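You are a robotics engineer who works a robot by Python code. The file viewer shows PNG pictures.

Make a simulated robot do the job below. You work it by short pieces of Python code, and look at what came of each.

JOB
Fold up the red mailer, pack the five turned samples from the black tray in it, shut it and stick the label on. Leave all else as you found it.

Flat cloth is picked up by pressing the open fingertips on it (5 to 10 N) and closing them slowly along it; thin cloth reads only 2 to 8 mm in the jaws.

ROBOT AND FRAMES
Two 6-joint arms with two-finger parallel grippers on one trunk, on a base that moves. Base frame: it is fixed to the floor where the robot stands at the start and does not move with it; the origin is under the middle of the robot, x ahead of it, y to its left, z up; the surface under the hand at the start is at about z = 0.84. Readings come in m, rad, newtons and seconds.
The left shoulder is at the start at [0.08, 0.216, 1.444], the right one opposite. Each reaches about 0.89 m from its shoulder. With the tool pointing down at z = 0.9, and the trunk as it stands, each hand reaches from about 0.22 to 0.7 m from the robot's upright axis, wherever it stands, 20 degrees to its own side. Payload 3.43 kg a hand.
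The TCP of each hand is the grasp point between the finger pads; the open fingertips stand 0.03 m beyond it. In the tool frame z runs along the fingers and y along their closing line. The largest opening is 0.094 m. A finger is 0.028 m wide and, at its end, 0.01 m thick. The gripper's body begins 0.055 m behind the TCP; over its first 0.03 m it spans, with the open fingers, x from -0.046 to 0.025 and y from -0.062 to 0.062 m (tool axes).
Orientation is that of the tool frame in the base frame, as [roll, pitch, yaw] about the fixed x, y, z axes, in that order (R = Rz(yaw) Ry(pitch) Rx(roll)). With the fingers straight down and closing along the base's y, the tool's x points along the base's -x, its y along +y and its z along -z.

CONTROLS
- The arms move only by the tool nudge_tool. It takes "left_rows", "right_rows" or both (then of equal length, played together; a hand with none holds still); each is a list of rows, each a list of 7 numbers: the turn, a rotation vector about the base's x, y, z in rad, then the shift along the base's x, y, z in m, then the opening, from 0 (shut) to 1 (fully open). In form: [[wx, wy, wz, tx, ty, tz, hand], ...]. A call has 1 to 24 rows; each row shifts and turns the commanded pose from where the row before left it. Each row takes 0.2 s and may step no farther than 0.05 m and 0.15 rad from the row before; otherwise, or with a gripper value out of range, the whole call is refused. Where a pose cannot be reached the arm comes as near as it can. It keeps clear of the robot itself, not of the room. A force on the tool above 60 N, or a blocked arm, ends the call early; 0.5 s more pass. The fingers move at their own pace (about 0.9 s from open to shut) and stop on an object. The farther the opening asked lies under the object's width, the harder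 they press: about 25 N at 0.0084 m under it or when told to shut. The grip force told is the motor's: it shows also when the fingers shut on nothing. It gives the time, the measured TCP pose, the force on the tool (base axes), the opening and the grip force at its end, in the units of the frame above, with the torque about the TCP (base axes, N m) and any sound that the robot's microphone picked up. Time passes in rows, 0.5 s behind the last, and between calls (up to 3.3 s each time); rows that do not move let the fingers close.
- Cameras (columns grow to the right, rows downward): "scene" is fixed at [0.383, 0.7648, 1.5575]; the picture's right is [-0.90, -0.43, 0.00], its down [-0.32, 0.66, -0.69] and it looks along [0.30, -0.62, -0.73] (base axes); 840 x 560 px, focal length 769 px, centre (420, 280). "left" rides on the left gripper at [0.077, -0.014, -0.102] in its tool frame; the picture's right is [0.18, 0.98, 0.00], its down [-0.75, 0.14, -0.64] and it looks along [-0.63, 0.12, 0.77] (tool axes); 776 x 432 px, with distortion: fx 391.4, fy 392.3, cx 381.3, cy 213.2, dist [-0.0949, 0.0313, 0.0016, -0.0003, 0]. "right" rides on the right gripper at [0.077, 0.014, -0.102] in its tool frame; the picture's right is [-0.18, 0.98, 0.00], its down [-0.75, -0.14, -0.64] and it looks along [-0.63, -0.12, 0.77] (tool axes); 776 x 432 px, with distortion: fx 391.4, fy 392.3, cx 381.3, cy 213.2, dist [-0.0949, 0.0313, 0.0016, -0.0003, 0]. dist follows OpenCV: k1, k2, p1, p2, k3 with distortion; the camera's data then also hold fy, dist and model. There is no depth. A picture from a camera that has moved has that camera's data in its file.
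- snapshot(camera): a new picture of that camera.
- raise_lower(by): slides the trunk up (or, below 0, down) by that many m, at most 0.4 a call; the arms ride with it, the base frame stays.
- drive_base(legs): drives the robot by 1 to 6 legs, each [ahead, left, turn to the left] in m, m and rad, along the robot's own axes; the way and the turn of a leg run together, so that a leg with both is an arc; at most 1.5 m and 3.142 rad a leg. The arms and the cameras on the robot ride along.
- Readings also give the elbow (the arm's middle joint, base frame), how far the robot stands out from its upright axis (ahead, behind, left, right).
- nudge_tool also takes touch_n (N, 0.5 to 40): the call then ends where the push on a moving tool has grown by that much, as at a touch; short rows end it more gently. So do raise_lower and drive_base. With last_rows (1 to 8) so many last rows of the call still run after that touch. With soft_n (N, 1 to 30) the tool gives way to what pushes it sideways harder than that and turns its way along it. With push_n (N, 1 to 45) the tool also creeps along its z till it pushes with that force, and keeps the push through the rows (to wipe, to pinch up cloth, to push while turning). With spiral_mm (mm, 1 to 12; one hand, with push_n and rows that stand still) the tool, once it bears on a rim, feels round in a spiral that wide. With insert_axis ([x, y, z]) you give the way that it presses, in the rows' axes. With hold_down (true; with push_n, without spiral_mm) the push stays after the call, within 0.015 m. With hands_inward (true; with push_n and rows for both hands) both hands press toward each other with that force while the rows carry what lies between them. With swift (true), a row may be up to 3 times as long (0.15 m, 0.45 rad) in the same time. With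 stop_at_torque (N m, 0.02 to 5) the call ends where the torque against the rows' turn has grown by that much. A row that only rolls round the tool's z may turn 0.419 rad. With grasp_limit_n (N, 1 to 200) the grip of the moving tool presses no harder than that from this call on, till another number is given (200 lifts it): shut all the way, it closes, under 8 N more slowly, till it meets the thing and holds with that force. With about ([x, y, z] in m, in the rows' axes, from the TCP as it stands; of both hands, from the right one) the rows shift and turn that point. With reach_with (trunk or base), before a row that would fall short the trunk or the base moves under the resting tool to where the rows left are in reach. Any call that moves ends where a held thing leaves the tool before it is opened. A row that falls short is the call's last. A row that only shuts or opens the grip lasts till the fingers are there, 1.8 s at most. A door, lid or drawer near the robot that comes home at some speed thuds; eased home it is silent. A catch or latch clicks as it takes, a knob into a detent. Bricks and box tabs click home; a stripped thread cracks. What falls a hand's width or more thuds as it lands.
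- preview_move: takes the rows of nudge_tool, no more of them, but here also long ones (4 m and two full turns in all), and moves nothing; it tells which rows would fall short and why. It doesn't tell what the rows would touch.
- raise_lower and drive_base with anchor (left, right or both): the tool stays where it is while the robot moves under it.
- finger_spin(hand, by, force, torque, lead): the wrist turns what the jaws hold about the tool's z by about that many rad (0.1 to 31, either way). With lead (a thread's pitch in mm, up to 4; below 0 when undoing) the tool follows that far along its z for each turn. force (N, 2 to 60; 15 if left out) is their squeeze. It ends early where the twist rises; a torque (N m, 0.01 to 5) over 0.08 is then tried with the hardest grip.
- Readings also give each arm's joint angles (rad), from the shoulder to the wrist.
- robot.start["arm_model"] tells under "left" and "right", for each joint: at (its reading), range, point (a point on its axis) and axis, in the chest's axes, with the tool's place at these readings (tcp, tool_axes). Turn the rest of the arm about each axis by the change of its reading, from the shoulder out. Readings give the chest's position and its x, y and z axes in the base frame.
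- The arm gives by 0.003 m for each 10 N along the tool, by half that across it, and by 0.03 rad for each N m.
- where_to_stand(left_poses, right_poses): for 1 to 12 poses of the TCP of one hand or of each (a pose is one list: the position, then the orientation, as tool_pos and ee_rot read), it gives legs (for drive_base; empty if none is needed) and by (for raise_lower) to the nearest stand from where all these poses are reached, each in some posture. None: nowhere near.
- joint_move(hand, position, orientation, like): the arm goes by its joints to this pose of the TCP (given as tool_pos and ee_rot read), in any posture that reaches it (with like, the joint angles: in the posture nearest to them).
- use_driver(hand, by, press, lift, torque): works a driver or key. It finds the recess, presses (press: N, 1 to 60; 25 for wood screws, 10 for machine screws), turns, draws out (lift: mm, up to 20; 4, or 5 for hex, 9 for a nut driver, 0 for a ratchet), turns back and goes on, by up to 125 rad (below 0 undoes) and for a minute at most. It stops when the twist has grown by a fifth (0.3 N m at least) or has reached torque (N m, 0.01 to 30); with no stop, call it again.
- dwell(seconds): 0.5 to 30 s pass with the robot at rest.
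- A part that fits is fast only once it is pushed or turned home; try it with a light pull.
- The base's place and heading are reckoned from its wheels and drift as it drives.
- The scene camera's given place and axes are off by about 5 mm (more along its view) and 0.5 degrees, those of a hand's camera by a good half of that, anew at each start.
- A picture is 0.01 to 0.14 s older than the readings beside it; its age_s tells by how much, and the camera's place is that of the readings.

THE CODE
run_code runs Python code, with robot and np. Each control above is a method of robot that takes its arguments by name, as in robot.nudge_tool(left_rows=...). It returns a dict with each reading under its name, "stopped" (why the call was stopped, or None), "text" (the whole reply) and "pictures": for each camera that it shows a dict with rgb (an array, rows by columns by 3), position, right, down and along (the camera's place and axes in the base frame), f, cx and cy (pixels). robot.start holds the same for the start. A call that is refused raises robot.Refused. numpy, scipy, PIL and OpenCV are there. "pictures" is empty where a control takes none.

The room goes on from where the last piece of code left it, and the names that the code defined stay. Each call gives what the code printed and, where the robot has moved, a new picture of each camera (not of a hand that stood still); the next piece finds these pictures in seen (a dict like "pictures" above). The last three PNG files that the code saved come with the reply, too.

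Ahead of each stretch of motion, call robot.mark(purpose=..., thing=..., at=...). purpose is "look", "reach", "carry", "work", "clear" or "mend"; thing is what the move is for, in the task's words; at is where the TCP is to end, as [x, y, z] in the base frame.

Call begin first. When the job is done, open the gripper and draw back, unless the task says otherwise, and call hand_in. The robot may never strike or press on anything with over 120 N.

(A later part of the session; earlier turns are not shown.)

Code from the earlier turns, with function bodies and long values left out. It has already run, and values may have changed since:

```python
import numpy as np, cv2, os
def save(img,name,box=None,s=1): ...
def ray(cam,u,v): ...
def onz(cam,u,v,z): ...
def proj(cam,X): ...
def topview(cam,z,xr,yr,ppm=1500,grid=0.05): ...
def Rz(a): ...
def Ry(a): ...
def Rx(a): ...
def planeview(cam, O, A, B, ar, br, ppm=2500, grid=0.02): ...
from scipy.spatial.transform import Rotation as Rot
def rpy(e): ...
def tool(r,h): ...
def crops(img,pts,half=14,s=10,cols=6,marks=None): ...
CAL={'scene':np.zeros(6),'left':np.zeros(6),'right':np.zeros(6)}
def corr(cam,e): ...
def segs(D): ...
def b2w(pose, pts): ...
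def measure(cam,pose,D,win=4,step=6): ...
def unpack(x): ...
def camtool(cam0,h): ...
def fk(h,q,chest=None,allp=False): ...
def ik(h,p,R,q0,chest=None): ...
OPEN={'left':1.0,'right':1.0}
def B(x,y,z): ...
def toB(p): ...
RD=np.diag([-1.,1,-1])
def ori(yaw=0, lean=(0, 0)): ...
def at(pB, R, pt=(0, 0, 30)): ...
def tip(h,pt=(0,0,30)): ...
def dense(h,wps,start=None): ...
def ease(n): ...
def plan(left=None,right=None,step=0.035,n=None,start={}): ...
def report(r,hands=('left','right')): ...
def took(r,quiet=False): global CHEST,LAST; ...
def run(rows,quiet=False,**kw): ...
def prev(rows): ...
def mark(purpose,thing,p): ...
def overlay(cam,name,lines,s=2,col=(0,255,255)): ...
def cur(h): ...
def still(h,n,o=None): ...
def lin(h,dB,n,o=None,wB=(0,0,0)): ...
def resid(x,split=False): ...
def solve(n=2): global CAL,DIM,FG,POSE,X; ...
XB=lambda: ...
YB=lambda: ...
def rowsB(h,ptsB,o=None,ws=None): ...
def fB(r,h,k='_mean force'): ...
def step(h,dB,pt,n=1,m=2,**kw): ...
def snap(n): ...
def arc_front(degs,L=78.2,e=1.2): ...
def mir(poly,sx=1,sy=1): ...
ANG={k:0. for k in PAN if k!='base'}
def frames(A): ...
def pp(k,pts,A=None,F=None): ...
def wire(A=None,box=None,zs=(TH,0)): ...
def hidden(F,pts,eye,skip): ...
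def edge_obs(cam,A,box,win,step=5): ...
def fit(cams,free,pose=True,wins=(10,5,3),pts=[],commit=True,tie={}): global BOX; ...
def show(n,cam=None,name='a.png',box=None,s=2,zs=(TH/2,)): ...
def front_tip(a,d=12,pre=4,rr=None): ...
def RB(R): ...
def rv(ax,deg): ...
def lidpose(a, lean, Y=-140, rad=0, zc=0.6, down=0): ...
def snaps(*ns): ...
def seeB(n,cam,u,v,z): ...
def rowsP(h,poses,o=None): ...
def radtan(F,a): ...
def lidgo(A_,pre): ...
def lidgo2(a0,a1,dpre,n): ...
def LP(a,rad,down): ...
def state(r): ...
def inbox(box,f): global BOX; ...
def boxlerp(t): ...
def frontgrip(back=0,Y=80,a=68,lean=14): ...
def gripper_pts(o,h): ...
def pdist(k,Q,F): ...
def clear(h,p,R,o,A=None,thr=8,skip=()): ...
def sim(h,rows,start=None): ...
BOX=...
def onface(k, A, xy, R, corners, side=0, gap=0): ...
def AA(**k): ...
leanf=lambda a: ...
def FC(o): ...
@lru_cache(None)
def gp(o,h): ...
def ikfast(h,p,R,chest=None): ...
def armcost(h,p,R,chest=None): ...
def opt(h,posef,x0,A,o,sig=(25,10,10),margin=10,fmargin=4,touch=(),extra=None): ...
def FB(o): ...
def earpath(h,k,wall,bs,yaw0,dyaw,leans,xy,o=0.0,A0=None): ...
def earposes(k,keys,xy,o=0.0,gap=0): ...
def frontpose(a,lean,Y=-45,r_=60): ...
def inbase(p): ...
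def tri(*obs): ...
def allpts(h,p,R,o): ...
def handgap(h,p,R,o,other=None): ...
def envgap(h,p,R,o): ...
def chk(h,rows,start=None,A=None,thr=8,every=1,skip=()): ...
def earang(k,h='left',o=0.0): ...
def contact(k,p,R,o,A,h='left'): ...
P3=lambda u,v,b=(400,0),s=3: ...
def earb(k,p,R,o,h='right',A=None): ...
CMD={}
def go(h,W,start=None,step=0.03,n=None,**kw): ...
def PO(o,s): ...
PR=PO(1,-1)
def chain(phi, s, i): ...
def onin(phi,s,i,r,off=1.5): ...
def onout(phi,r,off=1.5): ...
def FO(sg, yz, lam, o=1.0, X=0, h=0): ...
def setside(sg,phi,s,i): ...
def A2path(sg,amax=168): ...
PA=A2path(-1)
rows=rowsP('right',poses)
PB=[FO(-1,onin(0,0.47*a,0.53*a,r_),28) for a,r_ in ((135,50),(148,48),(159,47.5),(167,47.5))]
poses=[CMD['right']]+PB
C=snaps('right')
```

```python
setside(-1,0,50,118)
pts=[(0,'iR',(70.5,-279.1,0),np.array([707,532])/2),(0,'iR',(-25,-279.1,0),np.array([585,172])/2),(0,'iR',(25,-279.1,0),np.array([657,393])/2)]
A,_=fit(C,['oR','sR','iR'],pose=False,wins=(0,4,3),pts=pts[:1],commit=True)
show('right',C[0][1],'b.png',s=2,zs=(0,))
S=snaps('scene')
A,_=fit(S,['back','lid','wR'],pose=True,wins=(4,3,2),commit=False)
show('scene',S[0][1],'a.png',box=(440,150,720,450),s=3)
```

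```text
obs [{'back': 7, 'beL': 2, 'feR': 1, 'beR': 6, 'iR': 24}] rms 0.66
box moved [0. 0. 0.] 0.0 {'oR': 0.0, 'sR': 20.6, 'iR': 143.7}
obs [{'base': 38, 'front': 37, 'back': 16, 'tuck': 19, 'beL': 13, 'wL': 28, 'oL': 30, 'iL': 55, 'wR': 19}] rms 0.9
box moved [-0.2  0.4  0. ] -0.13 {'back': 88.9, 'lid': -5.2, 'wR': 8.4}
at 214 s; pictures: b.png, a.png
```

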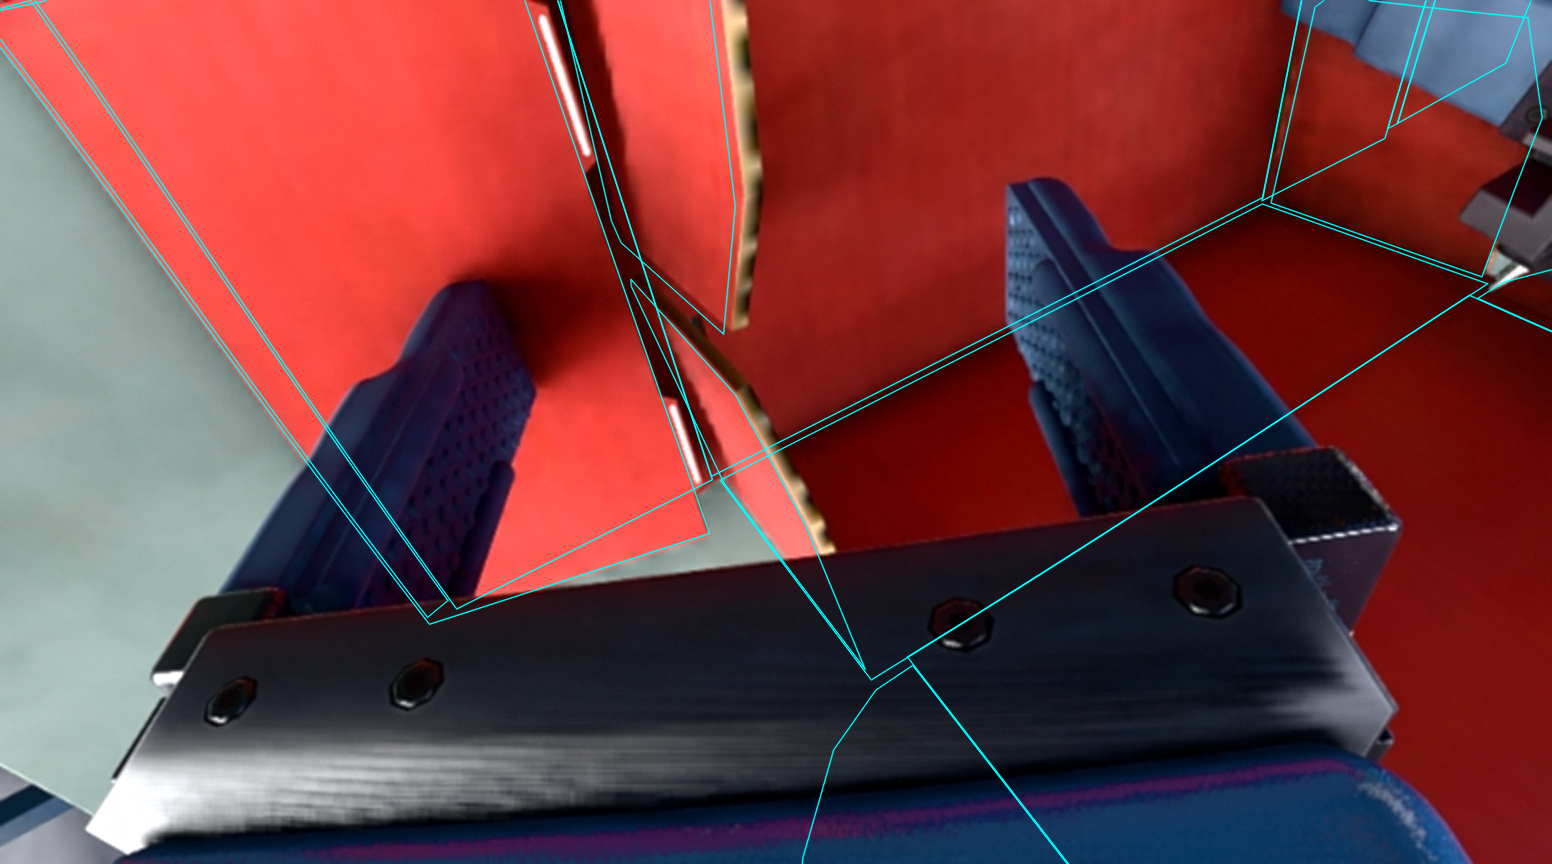

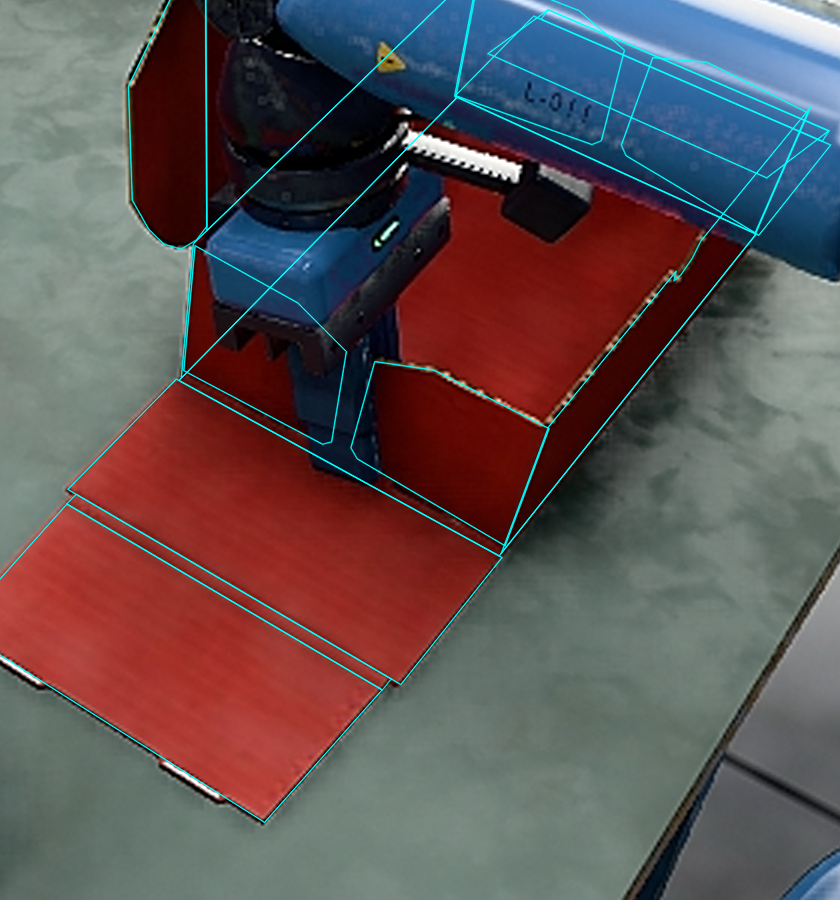

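```python
def sofa(a): return 5+16*max(0,a-78)/87
ret=[FO(-1,onin(0,sofa(a),a-sofa(a),r_),28,o) for a,r_,o in ((152,51,1.0),(134,51,1.0),(115,50,0.9),(97,48,0.78),(82,42,0.72),(73,29,0.72))]
ret+=[FO(-1,(210.5,17),28,0.72),FO(-1,(209,10.5),28,0.72)]
poses=[CMD['right']]+ret
rows=rowsP('right',poses)
chk('right',rows,CMD['right'],A=AA(sR=5,iR=73),thr=7,skip=('iR',))
mark('work','let the right inner wall spring up',poses[-1][0])
r=run(rows); CMD['right']=poses[-1][:2]
print(tip('right',PO(0.72,-1)).round(1))
setside(-1,0,5,73)
C=snaps('scene','right')
A,_=fit(C[1:],['oR','sR','iR'],pose=False,wins=(8,4,3),commit=True)
show('right',C[1][1],'b.png',s=2,zs=(0,3))
```

```text
0 [   0. -116.   51.] 1.0 {} hand 129.1 env (406, 343) D0.498 q6 1.60 q7 0.30 el 1.73
1 [   0. -127.   63.] 1.0 {} hand 138.7 env (416, 350) D0.488 q6 1.65 q7 0.29 el 1.78
2 [   0. -145.   69.] 0.9 {} hand 161.6 env (439, 368) D0.482 q6 1.69 q7 0.25 el 1.80
3 [   0. -166.   67.] 0.78 {} hand 187.1 env (464, 388) D0.480 q6 1.71 q7 0.20 el 1.81
4 [  -0. -180.   59.] 0.72 {} hand 204.1 env (481, 401) D0.485 q6 1.71 q7 0.15 el 1.79
5 [   0. -183.   45.] 0.72 {} hand 207.6 env (484, 403) D0.495 q6 1.67 q7 0.13 el 1.75
6 [   0. -181.   33.] 0.72 {} hand 207.3 env (482, 402) D0.504 q6 1.64 q7 0.11 el 1.71
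7 [   0. -179.   26.] 0.72 {} hand 206.9 env (480, 400) D0.509 q6 1.62 q7 0.11 el 1.69
stopped: None | clock 216.4
left tipB [ -7.4 114.5   6.5] zB [-0.265 -0.001 -0.964] yB [-0.005  1.     0.001] F_B [-1.   1.9 22.4] T_B [-0.02  0.09  0.08] open 0.0072 grip 9.4
right tipB [   0.3 -177.1   26. ] zB [ 0.004  0.47  -0.883] yB [0.002 0.883 0.47 ] F_B [-0.3 -0.6 -0.1] T_B [-0.02  0.01  0.01] open 0.0675 grip 0.1
  > left_still pressing with: 22
  > right joints allow a turn about the tool's z of: [2.793, -2.967]
[   0.2 -206.9   10.2]
obs [{'oR': 15, 'iR': 7}] rms 0.69
box moved [0. 0. 0.] 0.0 {'oR': -2.1, 'sR': 46.6, 'iR': 75.8}
at 216 s; pictures: scene, right, b.png
```

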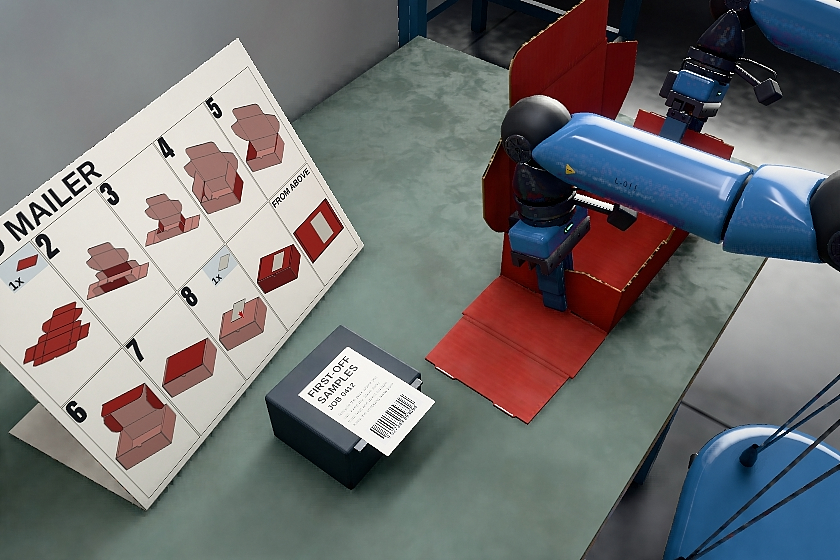

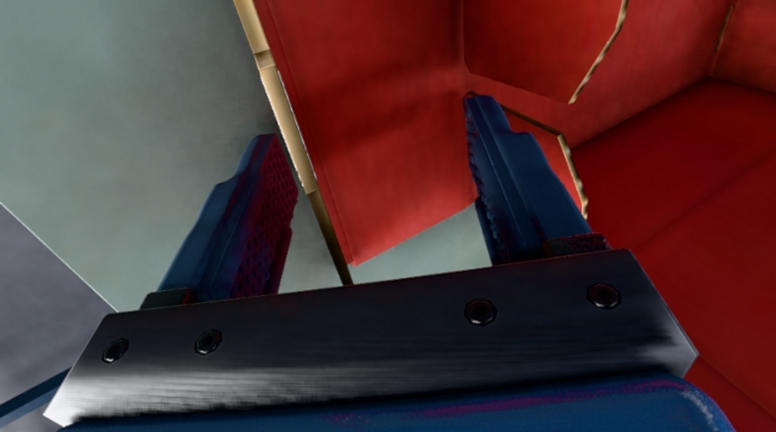

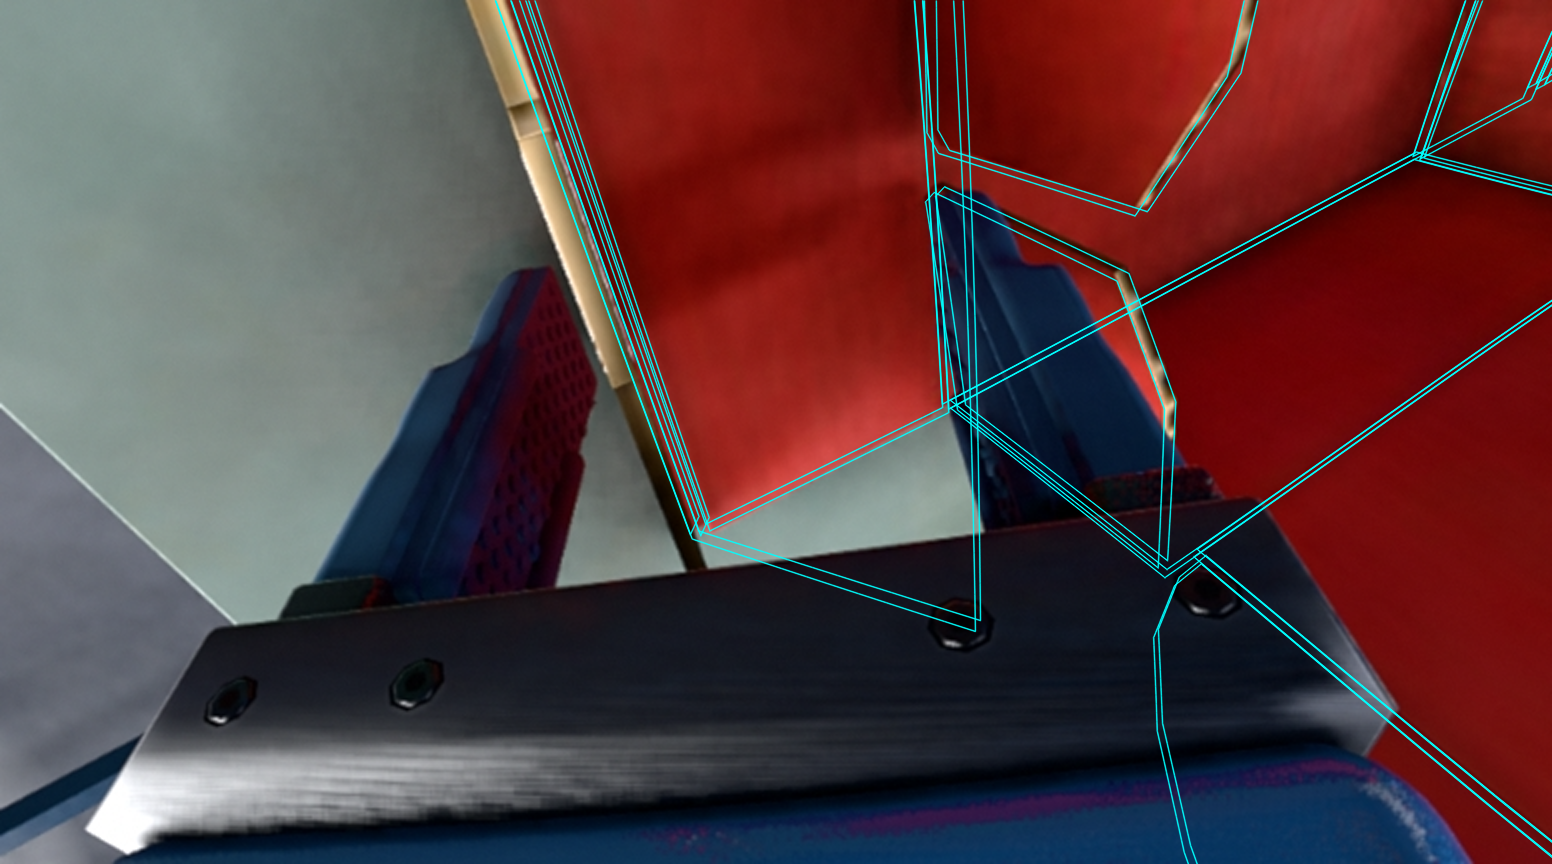

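```python
cam=corr(C[1][1],CAL['right'])
def linedist(k,p1,p2,uv,A,cam):
    q=proj(cam,b2w(BOX,pp(k,np.linspace(p1,p2,60),A))); return np.linalg.norm(q-np.array(uv),axis=1).min()
for i in range(60,80,2):
    A=AA(oR=0,sR=5,iR=i); print(i,round(linedist('iR',(-70,-279.1,1.5),(70,-279.1,1.5),(661/2,480/2),A,cam),1),end=' | ')
setside(-1,0,5,68)
show('right',C[1][1],'b.png',box=(200,0,450,300),s=4,zs=(0,3))
p,R=cur('right'); print((p-CMD['right'][0])*1000)
```

```text
60 85.3 | 62 75.6 | 64 65.5 | 66 55.1 | 68 44.1 | 70 33.2 | 72 21.9 | 74 10.5 | 76 1.6 | 78 12.5 | [ 0.6336  1.9553 -0.343 ]
at 216 s; pictures: b.png
```

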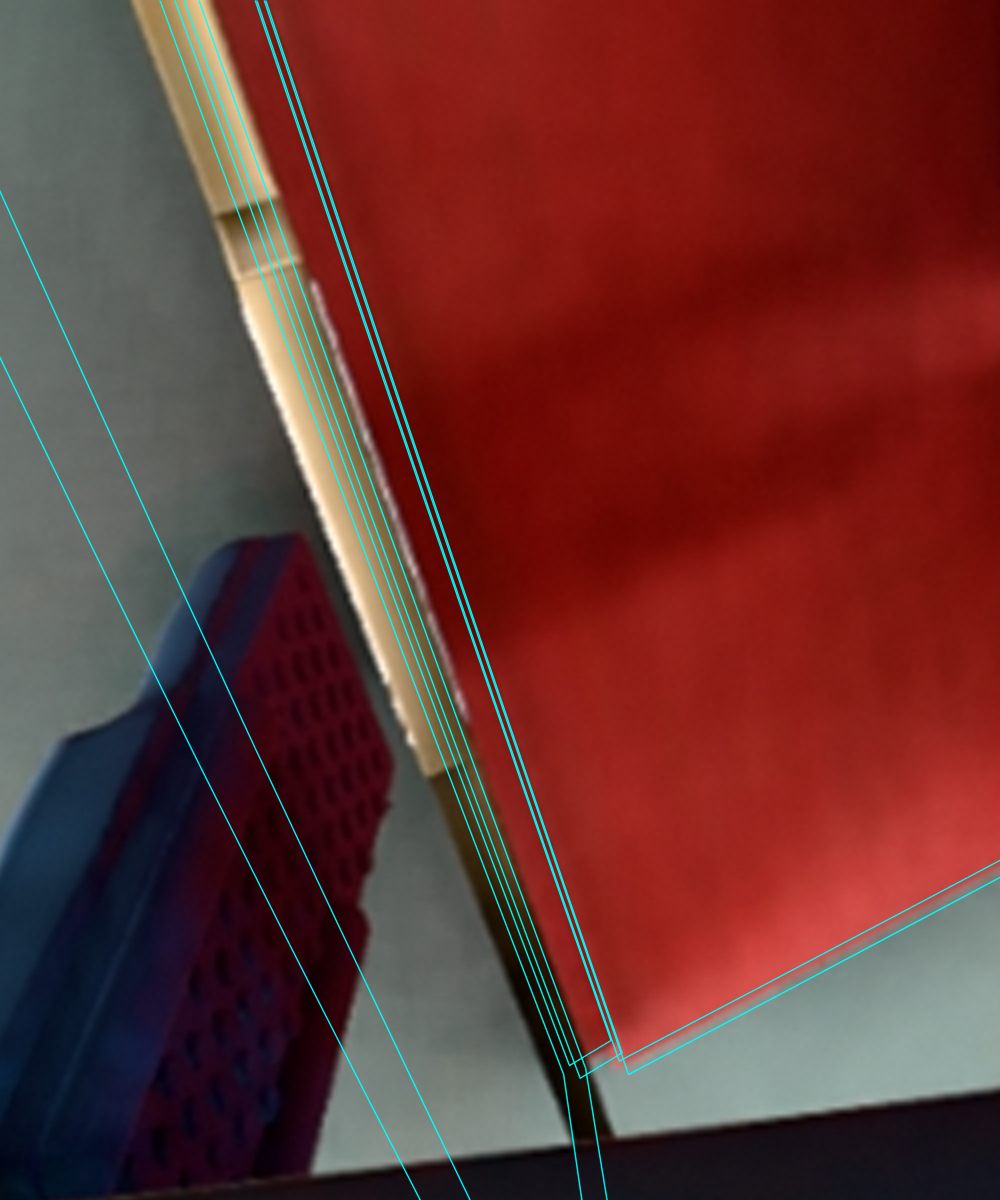

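```python
setside(-1,0,5,76)
CMD['right']=cur('right')
def arcH(rad,deg): return np.array([118+rad*np.cos(np.radians(deg)),1.5+rad*np.sin(np.radians(deg))])
up=[FO(-1,(203,10.2),28,0.72),FO(-1,(200.2,10.8),28,0.72)]+[FO(-1,arcH(82.6,6.4+ph),28,o) for ph,o in ((3,0.72),(9,0.72),(17,0.74),(26,0.85),(36,0.97),(45,1.0),(52,1.0))]
poses=[CMD['right']]+up
rows=rowsP('right',poses)
phs=[0,0,3,9,17,26,36,45,52]
chk('right',rows,CMD['right'],A=lambda i:AA(oR=phs[i],sR=8,iR=92),thr=7)
mark('work','raise the right outer wall',poses[-1][0])
r=run(rows); CMD['right']=poses[-1][:2]
print(tip('right',PR).round(1))
setside(-1,51,8,92)
C=snaps('scene','right')
show('right',C[1][1],'b.png',s=2,zs=(0,3))
```

```text
0 [   0. -173.   26.] 0.72 {'finger-1/sR': 5.8, 'finger-1/iR': 0.3} hand 201.2 env (474, 395) D0.509 q6 1.61 q7 0.12 el 1.69
1 [   0. -170.   27.] 0.72 {'finger-1/sR': 4.9, 'finger-1/iR': -0.7} hand 198.3 env (471, 393) D0.509 q6 1.61 q7 0.13 el 1.69
2 [   0. -170.   31.] 0.72 {'finger-1/sR': 4.5, 'finger-1/iR': -0.5} hand 196.9 env (471, 393) D0.506 q6 1.62 q7 0.14 el 1.70
3 [   0. -168.   39.] 0.72 {'finger+1/feR': 5.4, 'finger+1/beR': 5.3, 'finger-1/sR': 4.0, 'finger-1/iR': -0.5} hand 193.7 env (469, 391) D0.500 q6 1.64 q7 0.15 el 1.73
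4 [   0. -163.   51.] 0.74 {'finger+1/feR': 2.1, 'finger+1/beR': 3.0, 'finger-1/sR': 3.3, 'finger-1/iR': -0.5} hand 186.9 env (463, 387) D0.492 q6 1.66 q7 0.18 el 1.76
5 [   0. -152.   65.] 0.85 {'finger-1/sR': 1.9, 'finger-1/iR': -0.5} hand 170.9 env (448, 375) D0.484 q6 1.69 q7 0.23 el 1.80
6 [   0. -139.   79.] 0.97 {'finger-1/oR': 6.3, 'finger-1/sR': 0.6, 'finger-1/iR': -1.1} hand 152.1 env (430, 361) D0.476 q6 1.71 q7 0.28 el 1.83
7 [   0. -128.   88.] 1.0 {'finger-1/oR': 5.4, 'finger-1/sR': -0.2, 'finger-1/iR': -1.1} hand 140.2 env (419, 352) D0.471 q6 1.72 q7 0.32 el 1.85
8 [   0. -120.   94.] 1.0 {'finger-1/oR': 4.3, 'finger-1/sR': -0.1, 'finger-1/iR': -0.5} hand 131.9 env (412, 346) D0.469 q6 1.73 q7 0.35 el 1.86
stopped: None | clock 218.7
left tipB [ -7.5 114.5   6.5] zB [-0.265 -0.001 -0.964] yB [-0.005  1.     0.001] F_B [-0.7  2.5 22.4] T_B [-0.04  0.17  0.03] open 0.0072 grip 9.1
right tipB [   1.5 -121.6   94. ] zB [-0.001  0.472 -0.882] yB [0.006 0.882 0.472] F_B [ 0.1 -0.6  0.5] T_B [-0.06 -0.   -0.02] open 0.0941 grip 0.1
  > left_still pressing with: 22
  > right joints allow a turn about the tool's z of: [2.618, -3.316]
[   1.2 -163.    71.8]
at 219 s; pictures: scene, right, b.png
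```

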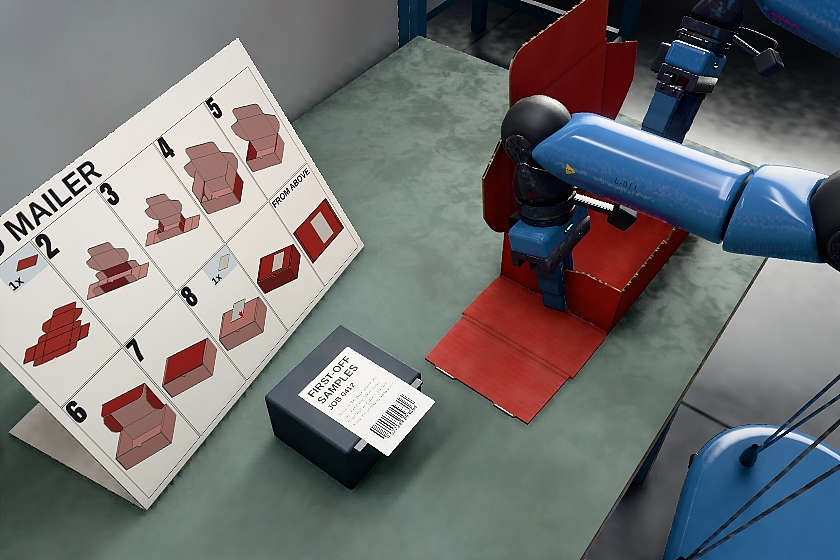

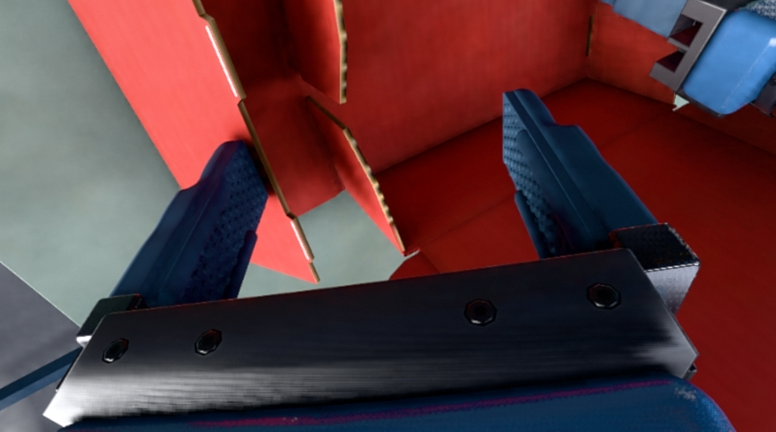

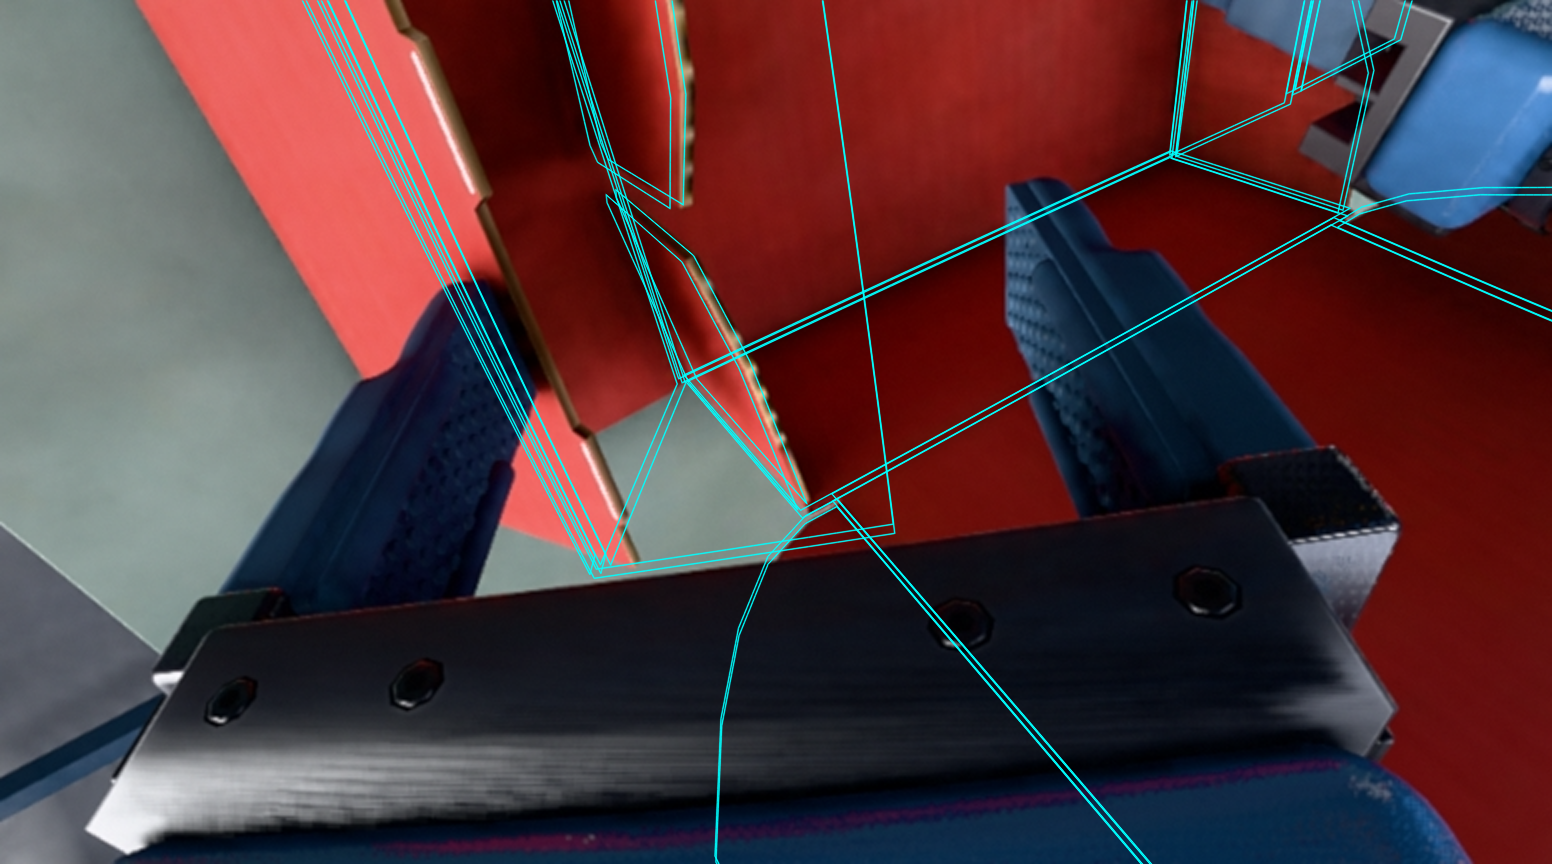

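```python
u2=lambda a: np.array([np.cos(np.radians(a)),np.sin(np.radians(a))])
def FOx(sg,yz,lam,o=1.0,X=0,h=0,lx=0): return (*at((X,sg*yz[0],yz[1]),ori(0,(lx,sg*lam)),(0,sg*47*o,30-h)),o)
def PIN(sg,phi,psi,o=0.0,r_=53,s=4,lx=-8):
    S2=chain(phi,s,0)[1]; q=S2+r_*u2(psi)
    R=Rz(BOX[3])@rv((1,0,0),-sg*(90-psi))@rv((0,1,0),lx)@RD
    return (*at((2,sg*q[0],q[1]),R),o)
appr=[FOx(-1,(176,68),25,0.8,lx=-2),FOx(-1,(192,62),20,0.55,lx=-4),FOx(-1,(207,56),14,0.35,lx=-6),PIN(-1,0,81,0.22)]
lift=[PIN(-1,ph,81+ph*14/55) for ph in (4,12,22,33,43,51,55)]
rows=rowsP('right',[CMD['right']]+appr+[PIN(-1,0,81,0)]+lift)
st_=[(3,105),(2,97),(0,88),(0,81),(0,81)]+[(ph,81+ph*14/55-ph) for ph in (4,12,22,33,43,51,55)]
chk('right',rows,CMD['right'],A=lambda i:AA(oR=st_[i][0],sR=4,iR=st_[i][1]-4),thr=7)
prev(rows)
```

```text
0 [  -0. -142.   84.] 0.8 {'finger-1/iR': -1.5} hand 161.2 env (439, 368) D0.464 q6 1.71 q7 0.31 el 1.88
1 [  -0. -168.   71.] 0.55 {'finger-1/iR': -1.3} hand 196.7 env (474, 396) D0.461 q6 1.69 q7 0.26 el 1.89
2 [  -0. -191.   60.] 0.35 {'finger-1/iR': 0.9} hand 224.1 env (505, 417) D0.458 q6 1.67 q7 0.24 el 1.90
3 [   2. -211.   54.] 0.22 {} hand 235.4 env (517, 427) D0.455 q6 1.65 q7 0.24 el 1.91
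4 [   2. -211.   54.] 0.0 {'finger+1/iR': -1.5, 'finger-1/iR': -1.5} hand 235.4 env (517, 427) D0.455 q6 1.65 q7 0.24 el 1.91
5 [   2. -210.   60.] 0.0 {'finger+1/iR': -1.5, 'finger-1/iR': -1.5} hand 232.8 env (515, 424) D0.451 q6 1.68 q7 0.26 el 1.92
6 [   2. -206.   72.] 0.0 {'finger+1/iR': -1.5, 'finger-1/iR': -1.5} hand 226.6 env (510, 419) D0.445 q6 1.72 q7 0.28 el 1.95
7 [   2. -199.   87.] 0.0 {'finger+1/iR': -1.5, 'finger-1/iR': -1.5} hand 217.4 env (501, 410) D0.438 q6 1.78 q7 0.32 el 1.98
8 [   2. -189.  101.] 0.0 {'finger+1/iR': -1.5, 'finger-1/iR': -1.5} hand 205.4 env (490, 398) D0.434 q6 1.84 q7 0.36 el 1.99
9 [   2. -178.  112.] 0.0 {'finger+1/iR': -1.5, 'finger-1/iR': -1.5} hand 192.7 env (477, 386) D0.434 q6 1.90 q7 0.39 el 1.99
10 [   2. -167.  120.] 0.0 {'finger+1/iR': -1.5, 'finger-1/iR': -1.5} hand 178.1 env (466, 375) D0.436 q6 1.94 q7 0.42 el 1.98
11 [   2. -162.  124.] 0.0 {'finger+1/iR': -1.5, 'finger-1/iR': -1.5} hand 170.5 env (460, 369) D0.438 q6 1.95 q7 0.43 el 1.98
preview: every row is in reach
at 219 s; pictures: scene
```

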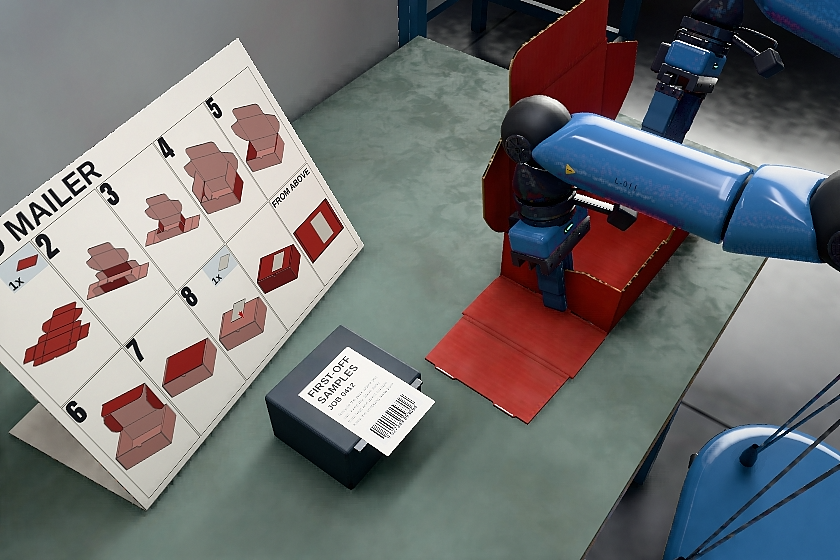

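```python
mark('mend','right inner wall, to pinch its top',appr[-1][0])
r=run(rowsP('right',[CMD['right']]+appr)); CMD['right']=appr[-1][:2]
setside(-1,2,4,77)
C=snaps('scene','right')
A,_=fit(C[1:],['oR'],pose=False,wins=(4,3),commit=False)
show('right',C[1][1],'b.png',s=2,zs=(0,3))
```

```text
stopped: None | clock 219.9
left tipB [ -7.7 114.5   6.3] zB [-0.266 -0.001 -0.964] yB [-0.005  1.     0.001] F_B [-1.6 -0.  22.9] T_B [-0.04 -0.47  0.02] open 0.0072 grip 9.1
right tipB [  -0.1 -214.2   53.8] zB [ 0.139  0.159 -0.977] yB [0.004 0.987 0.162] F_B [-0.7 -0.1 -0.2] T_B [ 0.03 -0.01 -0.01] open 0.0204 grip 0.0
  > left_still pressing with: 22
  > right joints allow a turn about the tool's z of: [2.618, -3.142]
obs [{'back': 14, 'beR': 13, 'oR': 10}] rms 0.42
box moved [0. 0. 0.] 0.0 {'oR': -2.7}
at 220 s; pictures: scene, right, b.png
```

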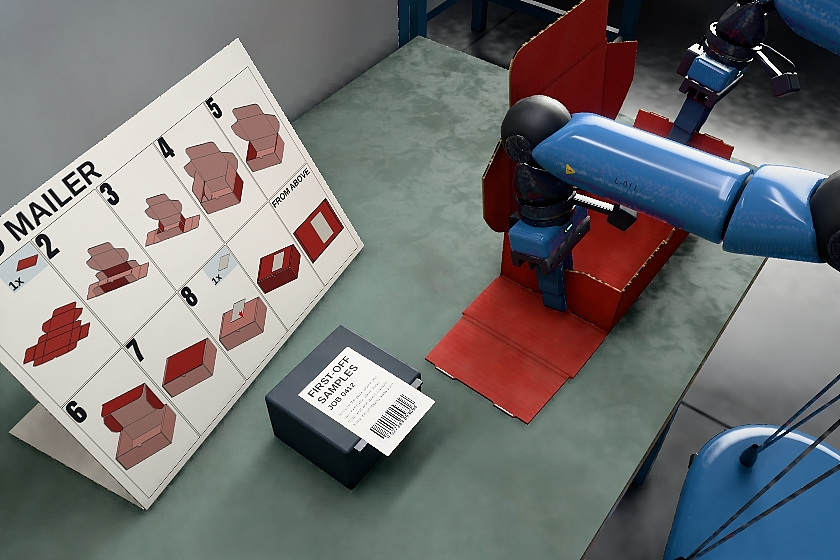

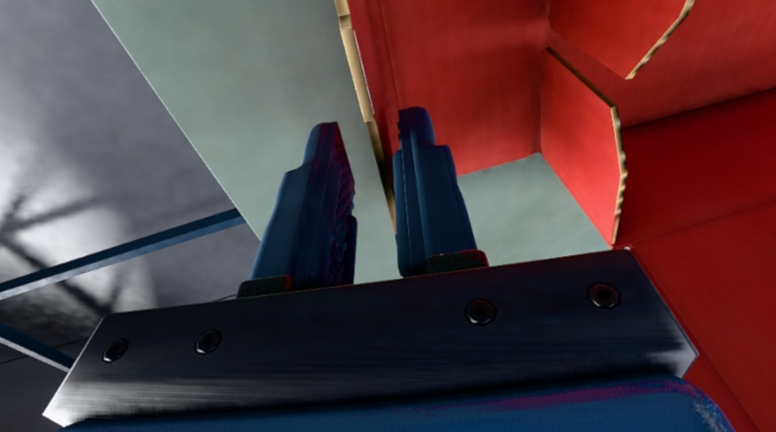

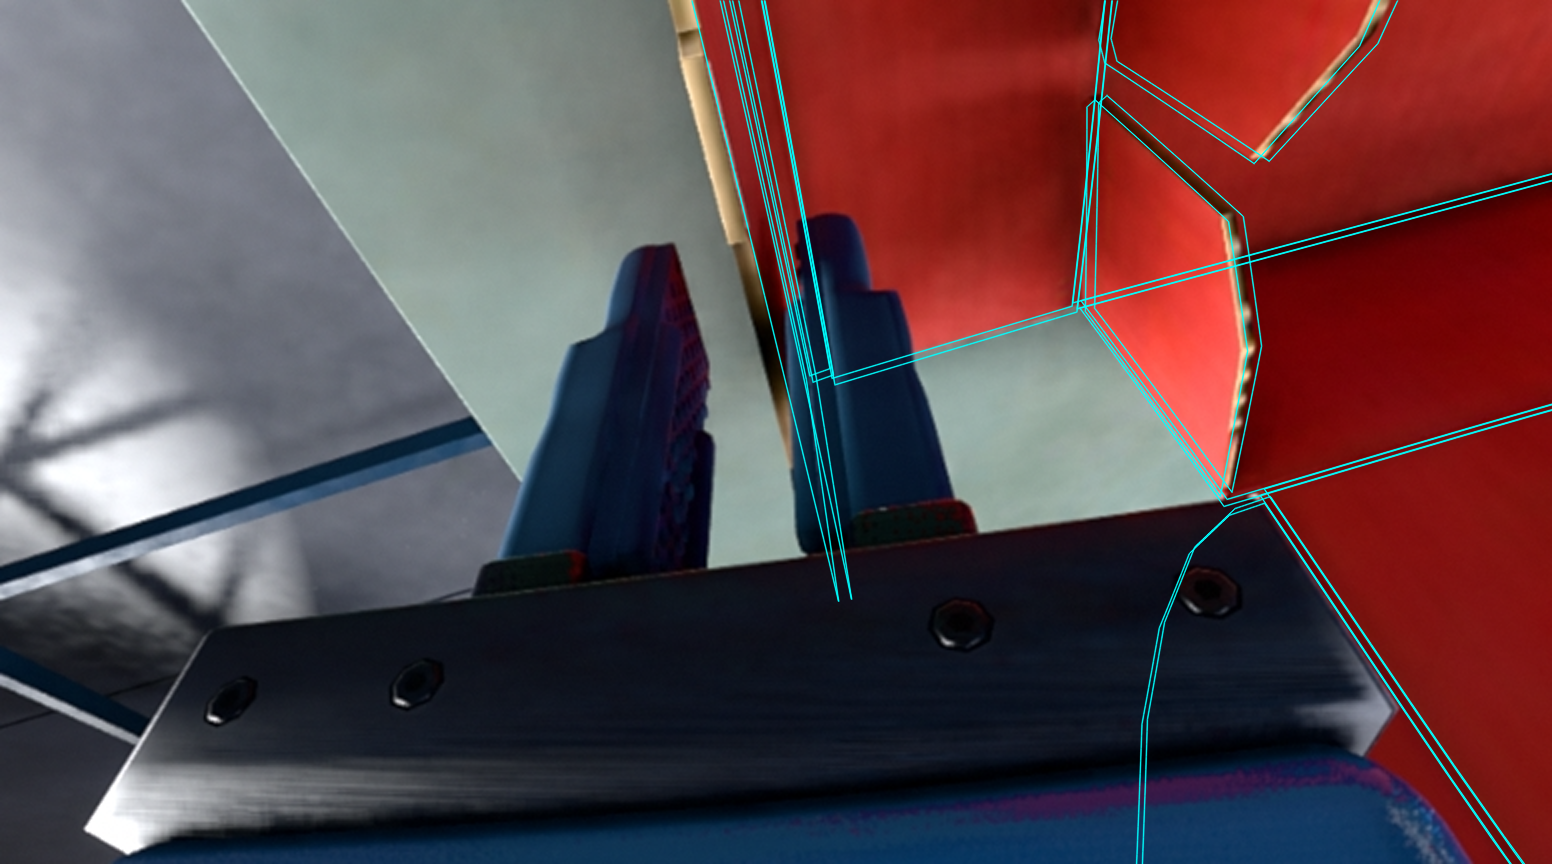

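```python
def rebase(h,w=0.7):
    p,R=cur(h); p0,R0=CMD[h]; CMD[h]=(p0+w*(p-p0),Rot.from_rotvec(w*Rot.from_matrix(R@R0.T).as_rotvec()).as_matrix()@R0)
rebase('right')
poses=[CMD['right'],PIN(-1,0,81,0.0)]
rows=rowsP('right',poses); rows['right_rows']+=[[0,0,0,0,0,0,0.0]]
rows['right_rows']+=rowsP('right',[poses[-1]]+lift)['right_rows']
mark('work','raise the right outer wall',lift[-1][0])
r=run(rows); CMD['right']=lift[-1][:2]
setside(-1,55,2,38)
C=snaps('scene','right')
show('right',C[1][1],'b.png',s=2,zs=(0,3))
show('scene',C[0][1],'a.png',box=(540,0,800,260),s=3)
```

```text
stopped: None | clock 222.0
left tipB [ -7.6 114.4   6.3] zB [-0.265 -0.004 -0.964] yB [-0.007  1.    -0.002] F_B [-2.4  1.6 23.5] T_B [-0.15 -0.17  0.04] open 0.0072 grip 9.0
right tipB [   3.  -161.4  124.2] zB [ 0.134 -0.096 -0.986] yB [ 0.005  0.995 -0.096] F_B [ 3.3 -1.3 -0.9] T_B [-0.15 -0.07 -0.05] open 0.0019 grip 25.2
  > left_still pressing with: 22
  > right joints allow a turn about the tool's z of: [2.443, -3.316]
at 222 s; pictures: scene, right, b.png, a.png
```

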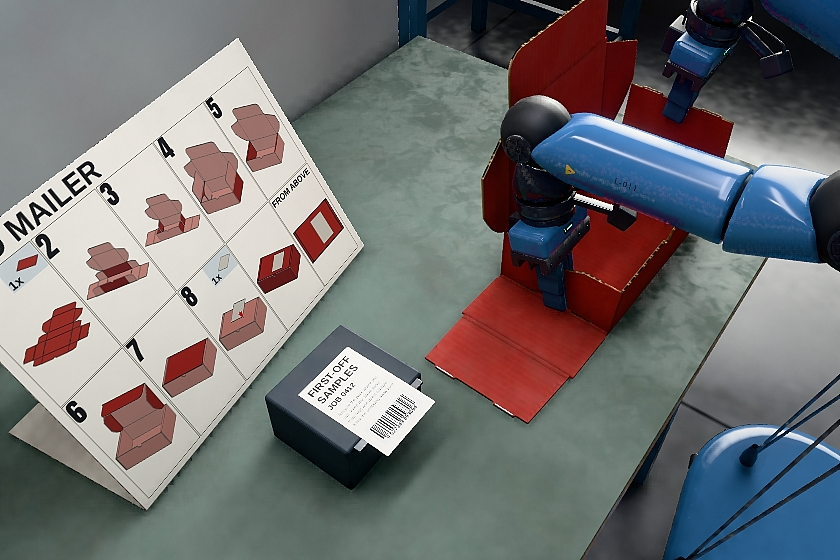

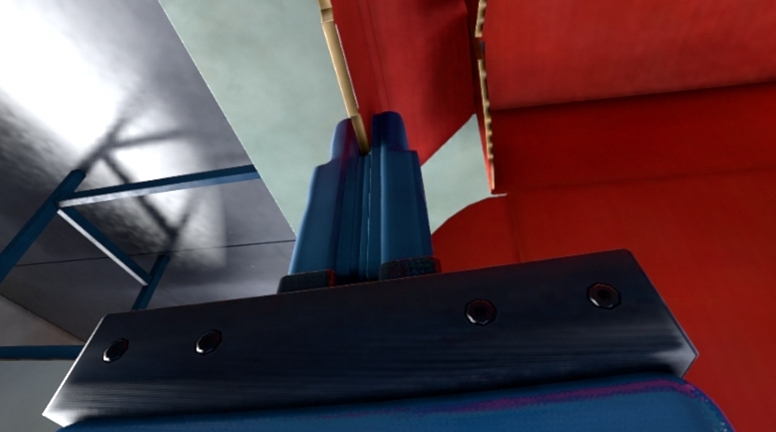

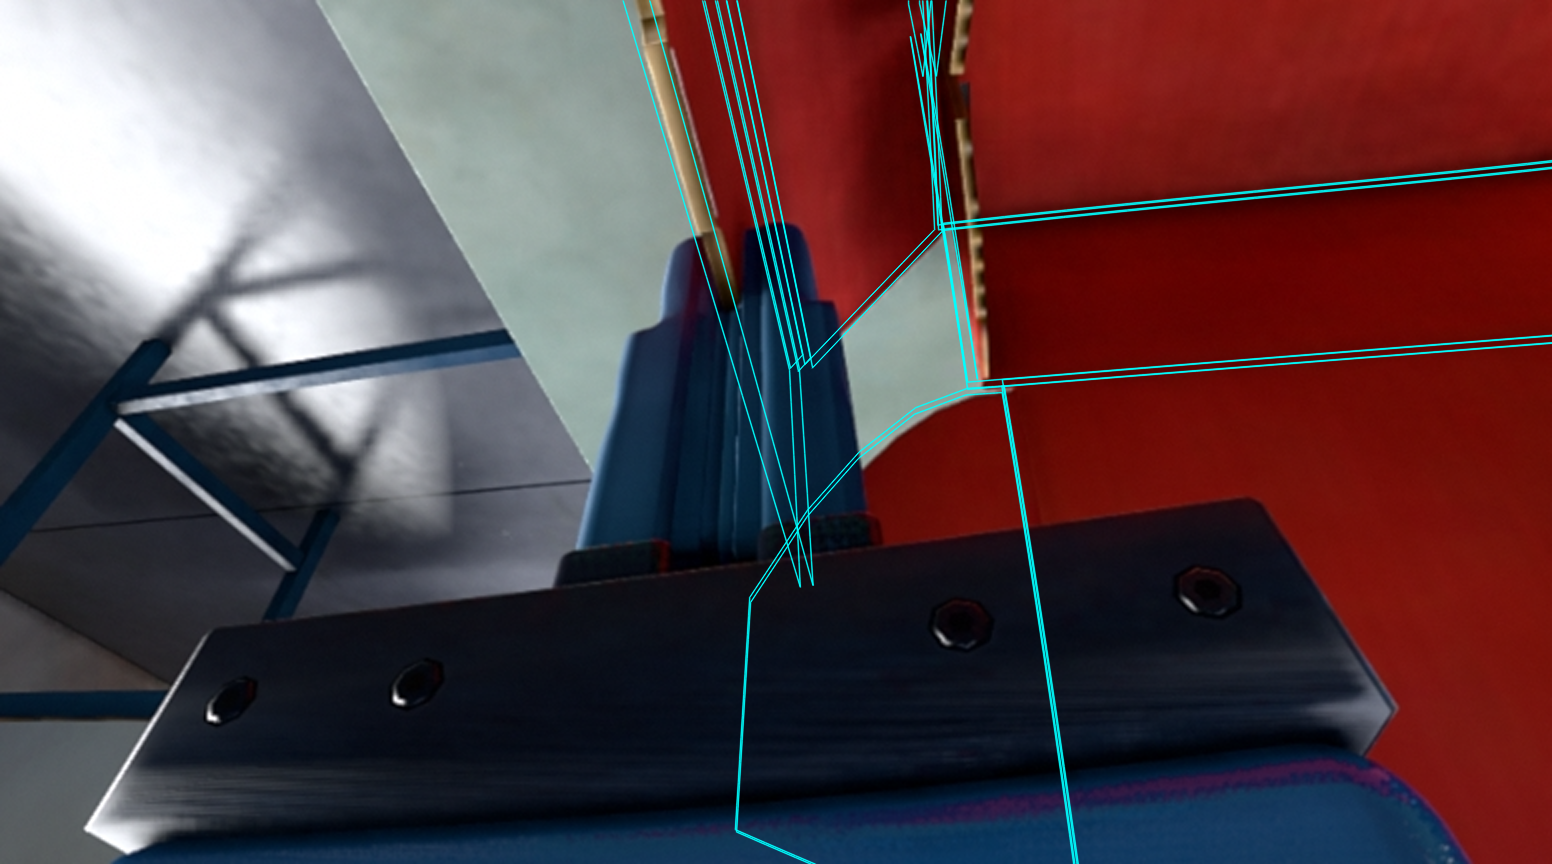

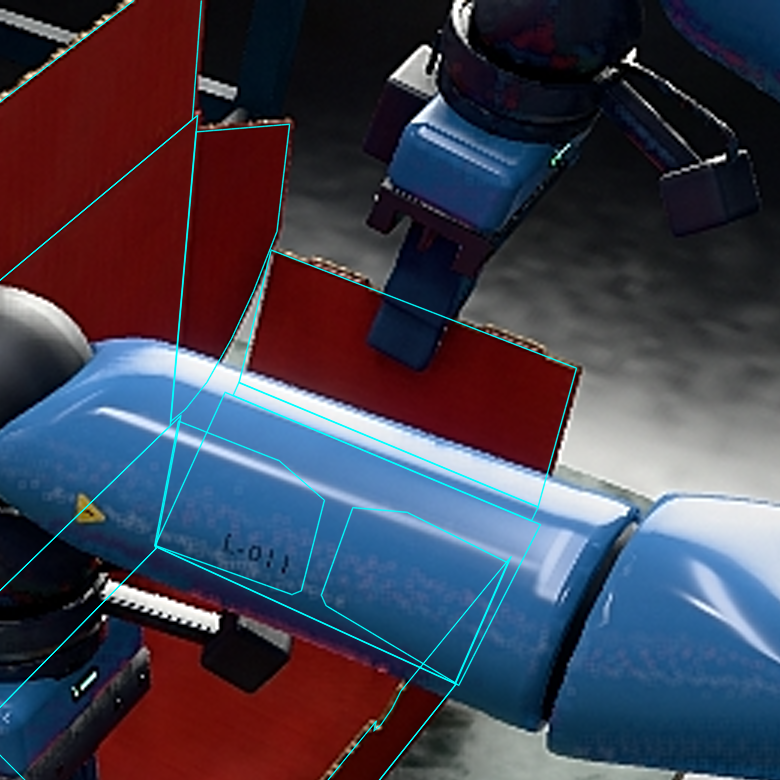

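```python
back_=[PIN(-1,ph,ps) for ph,ps in ((50,95),(40,96),(30,98),(24,99))]
rows=rowsP('right',[CMD['right']]+back_)
rows['right_rows'][-1][6]=0.0
rows['right_rows']+=[[0,0,0,0,0,0,0.25]]
OPEN['right']=0.25
W=[FOx(-1,(196,82),0,0.35,lx=-6),FOx(-1,(201,66),14,0.56,lx=-4),FOx(-1,(205,44),28,0.74,lx=-1),FOx(-1,(204,28),36,0.8),FOx(-1,(198,19),38,0.8)]
rows2=plan(right=W,start={'right':back_[-1][:2]},step=0.036)
OPEN['right']=0.0
chk('right',rows2,back_[-1][:2],A=AA(oR=22,sR=4,iR=75,feR=86,beR=86),thr=7)
mark('work','get the finger under the right outer wall',W[-1][0])
r=run(rows,quiet=True)
if not r['stopped']: r=run(rows2); CMD['right']=W[-1][:2]
else: report(r)
print(tip('right',PO(0.8,-1)).round(1))
setside(-1,22,4,75); ANG.update(feR=86,beR=86)
C=snaps('scene','right')
A,_=fit(C[:1],['back','lid'],pose=True,wins=(4,3),commit=True)
show('right',C[1][1],'b.png',s=2,zs=(0,3))
show('scene',C[0][1],'a.png',box=(540,0,800,260),s=3)
```

```text
0 [   1. -185.   87.] 0.28 {} hand 187.1 env (471, 385) D0.456 q6 1.85 q7 0.40 el 1.91
1 [   0. -181.   83.] 0.33 {} hand 190.2 env (474, 388) D0.454 q6 1.83 q7 0.39 el 1.92
2 [  -0. -178.   79.] 0.42 {} hand 197.2 env (481, 393) D0.453 q6 1.79 q7 0.36 el 1.92
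3 [  -0. -176.   74.] 0.52 {} hand 205.3 env (482, 399) D0.455 q6 1.75 q7 0.32 el 1.91
4 [  -0. -175.   69.] 0.61 {} hand 201.1 env (478, 399) D0.462 q6 1.72 q7 0.27 el 1.89
5 [  -0. -175.   64.] 0.69 {} hand 198.7 env (475, 397) D0.473 q6 1.70 q7 0.20 el 1.84
6 [  -0. -174.   58.] 0.76 {} hand 197.9 env (475, 396) D0.488 q6 1.68 q7 0.14 el 1.78
7 [   0. -174.   51.] 0.8 {} hand 198.2 env (475, 396) D0.502 q6 1.66 q7 0.08 el 1.72
8 [   0. -168.   42.] 0.8 {'finger+1/iR': 5.6} hand 194.4 env (471, 393) D0.512 q6 1.62 q7 0.05 el 1.67
stopped: None | clock 225.8
left tipB [ -7.4 114.2   6.5] zB [-0.265 -0.002 -0.964] yB [-0.006  1.    -0.001] F_B [-0.6  0.6 22.7] T_B [-0.06  0.26  0.1 ] open 0.0072 grip 9.6
right tipB [   1.5 -166.3   41.4] zB [-0.     0.613 -0.79 ] yB [-0.001  0.79   0.613] F_B [-0.9  0.5  1. ] T_B [-0.04 -0.01  0.03] open 0.0752 grip 0.1
  > left_still pressing with: 22
  > right joints allow a turn about the tool's z of: [2.967, -2.967]
[   1.6 -196.    18.4]
obs [{'base': 36, 'front': 37, 'back': 15, 'tuck': 19, 'feL': 1, 'beL': 13, 'wL': 29, 'oL': 30, 'iL': 55, 'wR': 18, 'iR': 18}] rms 1.3
box moved [-0.4 -0.2  0. ] -0.2 {'back': 88.3, 'lid': -4.5}
at 226 s; pictures: scene, right, b.png, a.png
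```

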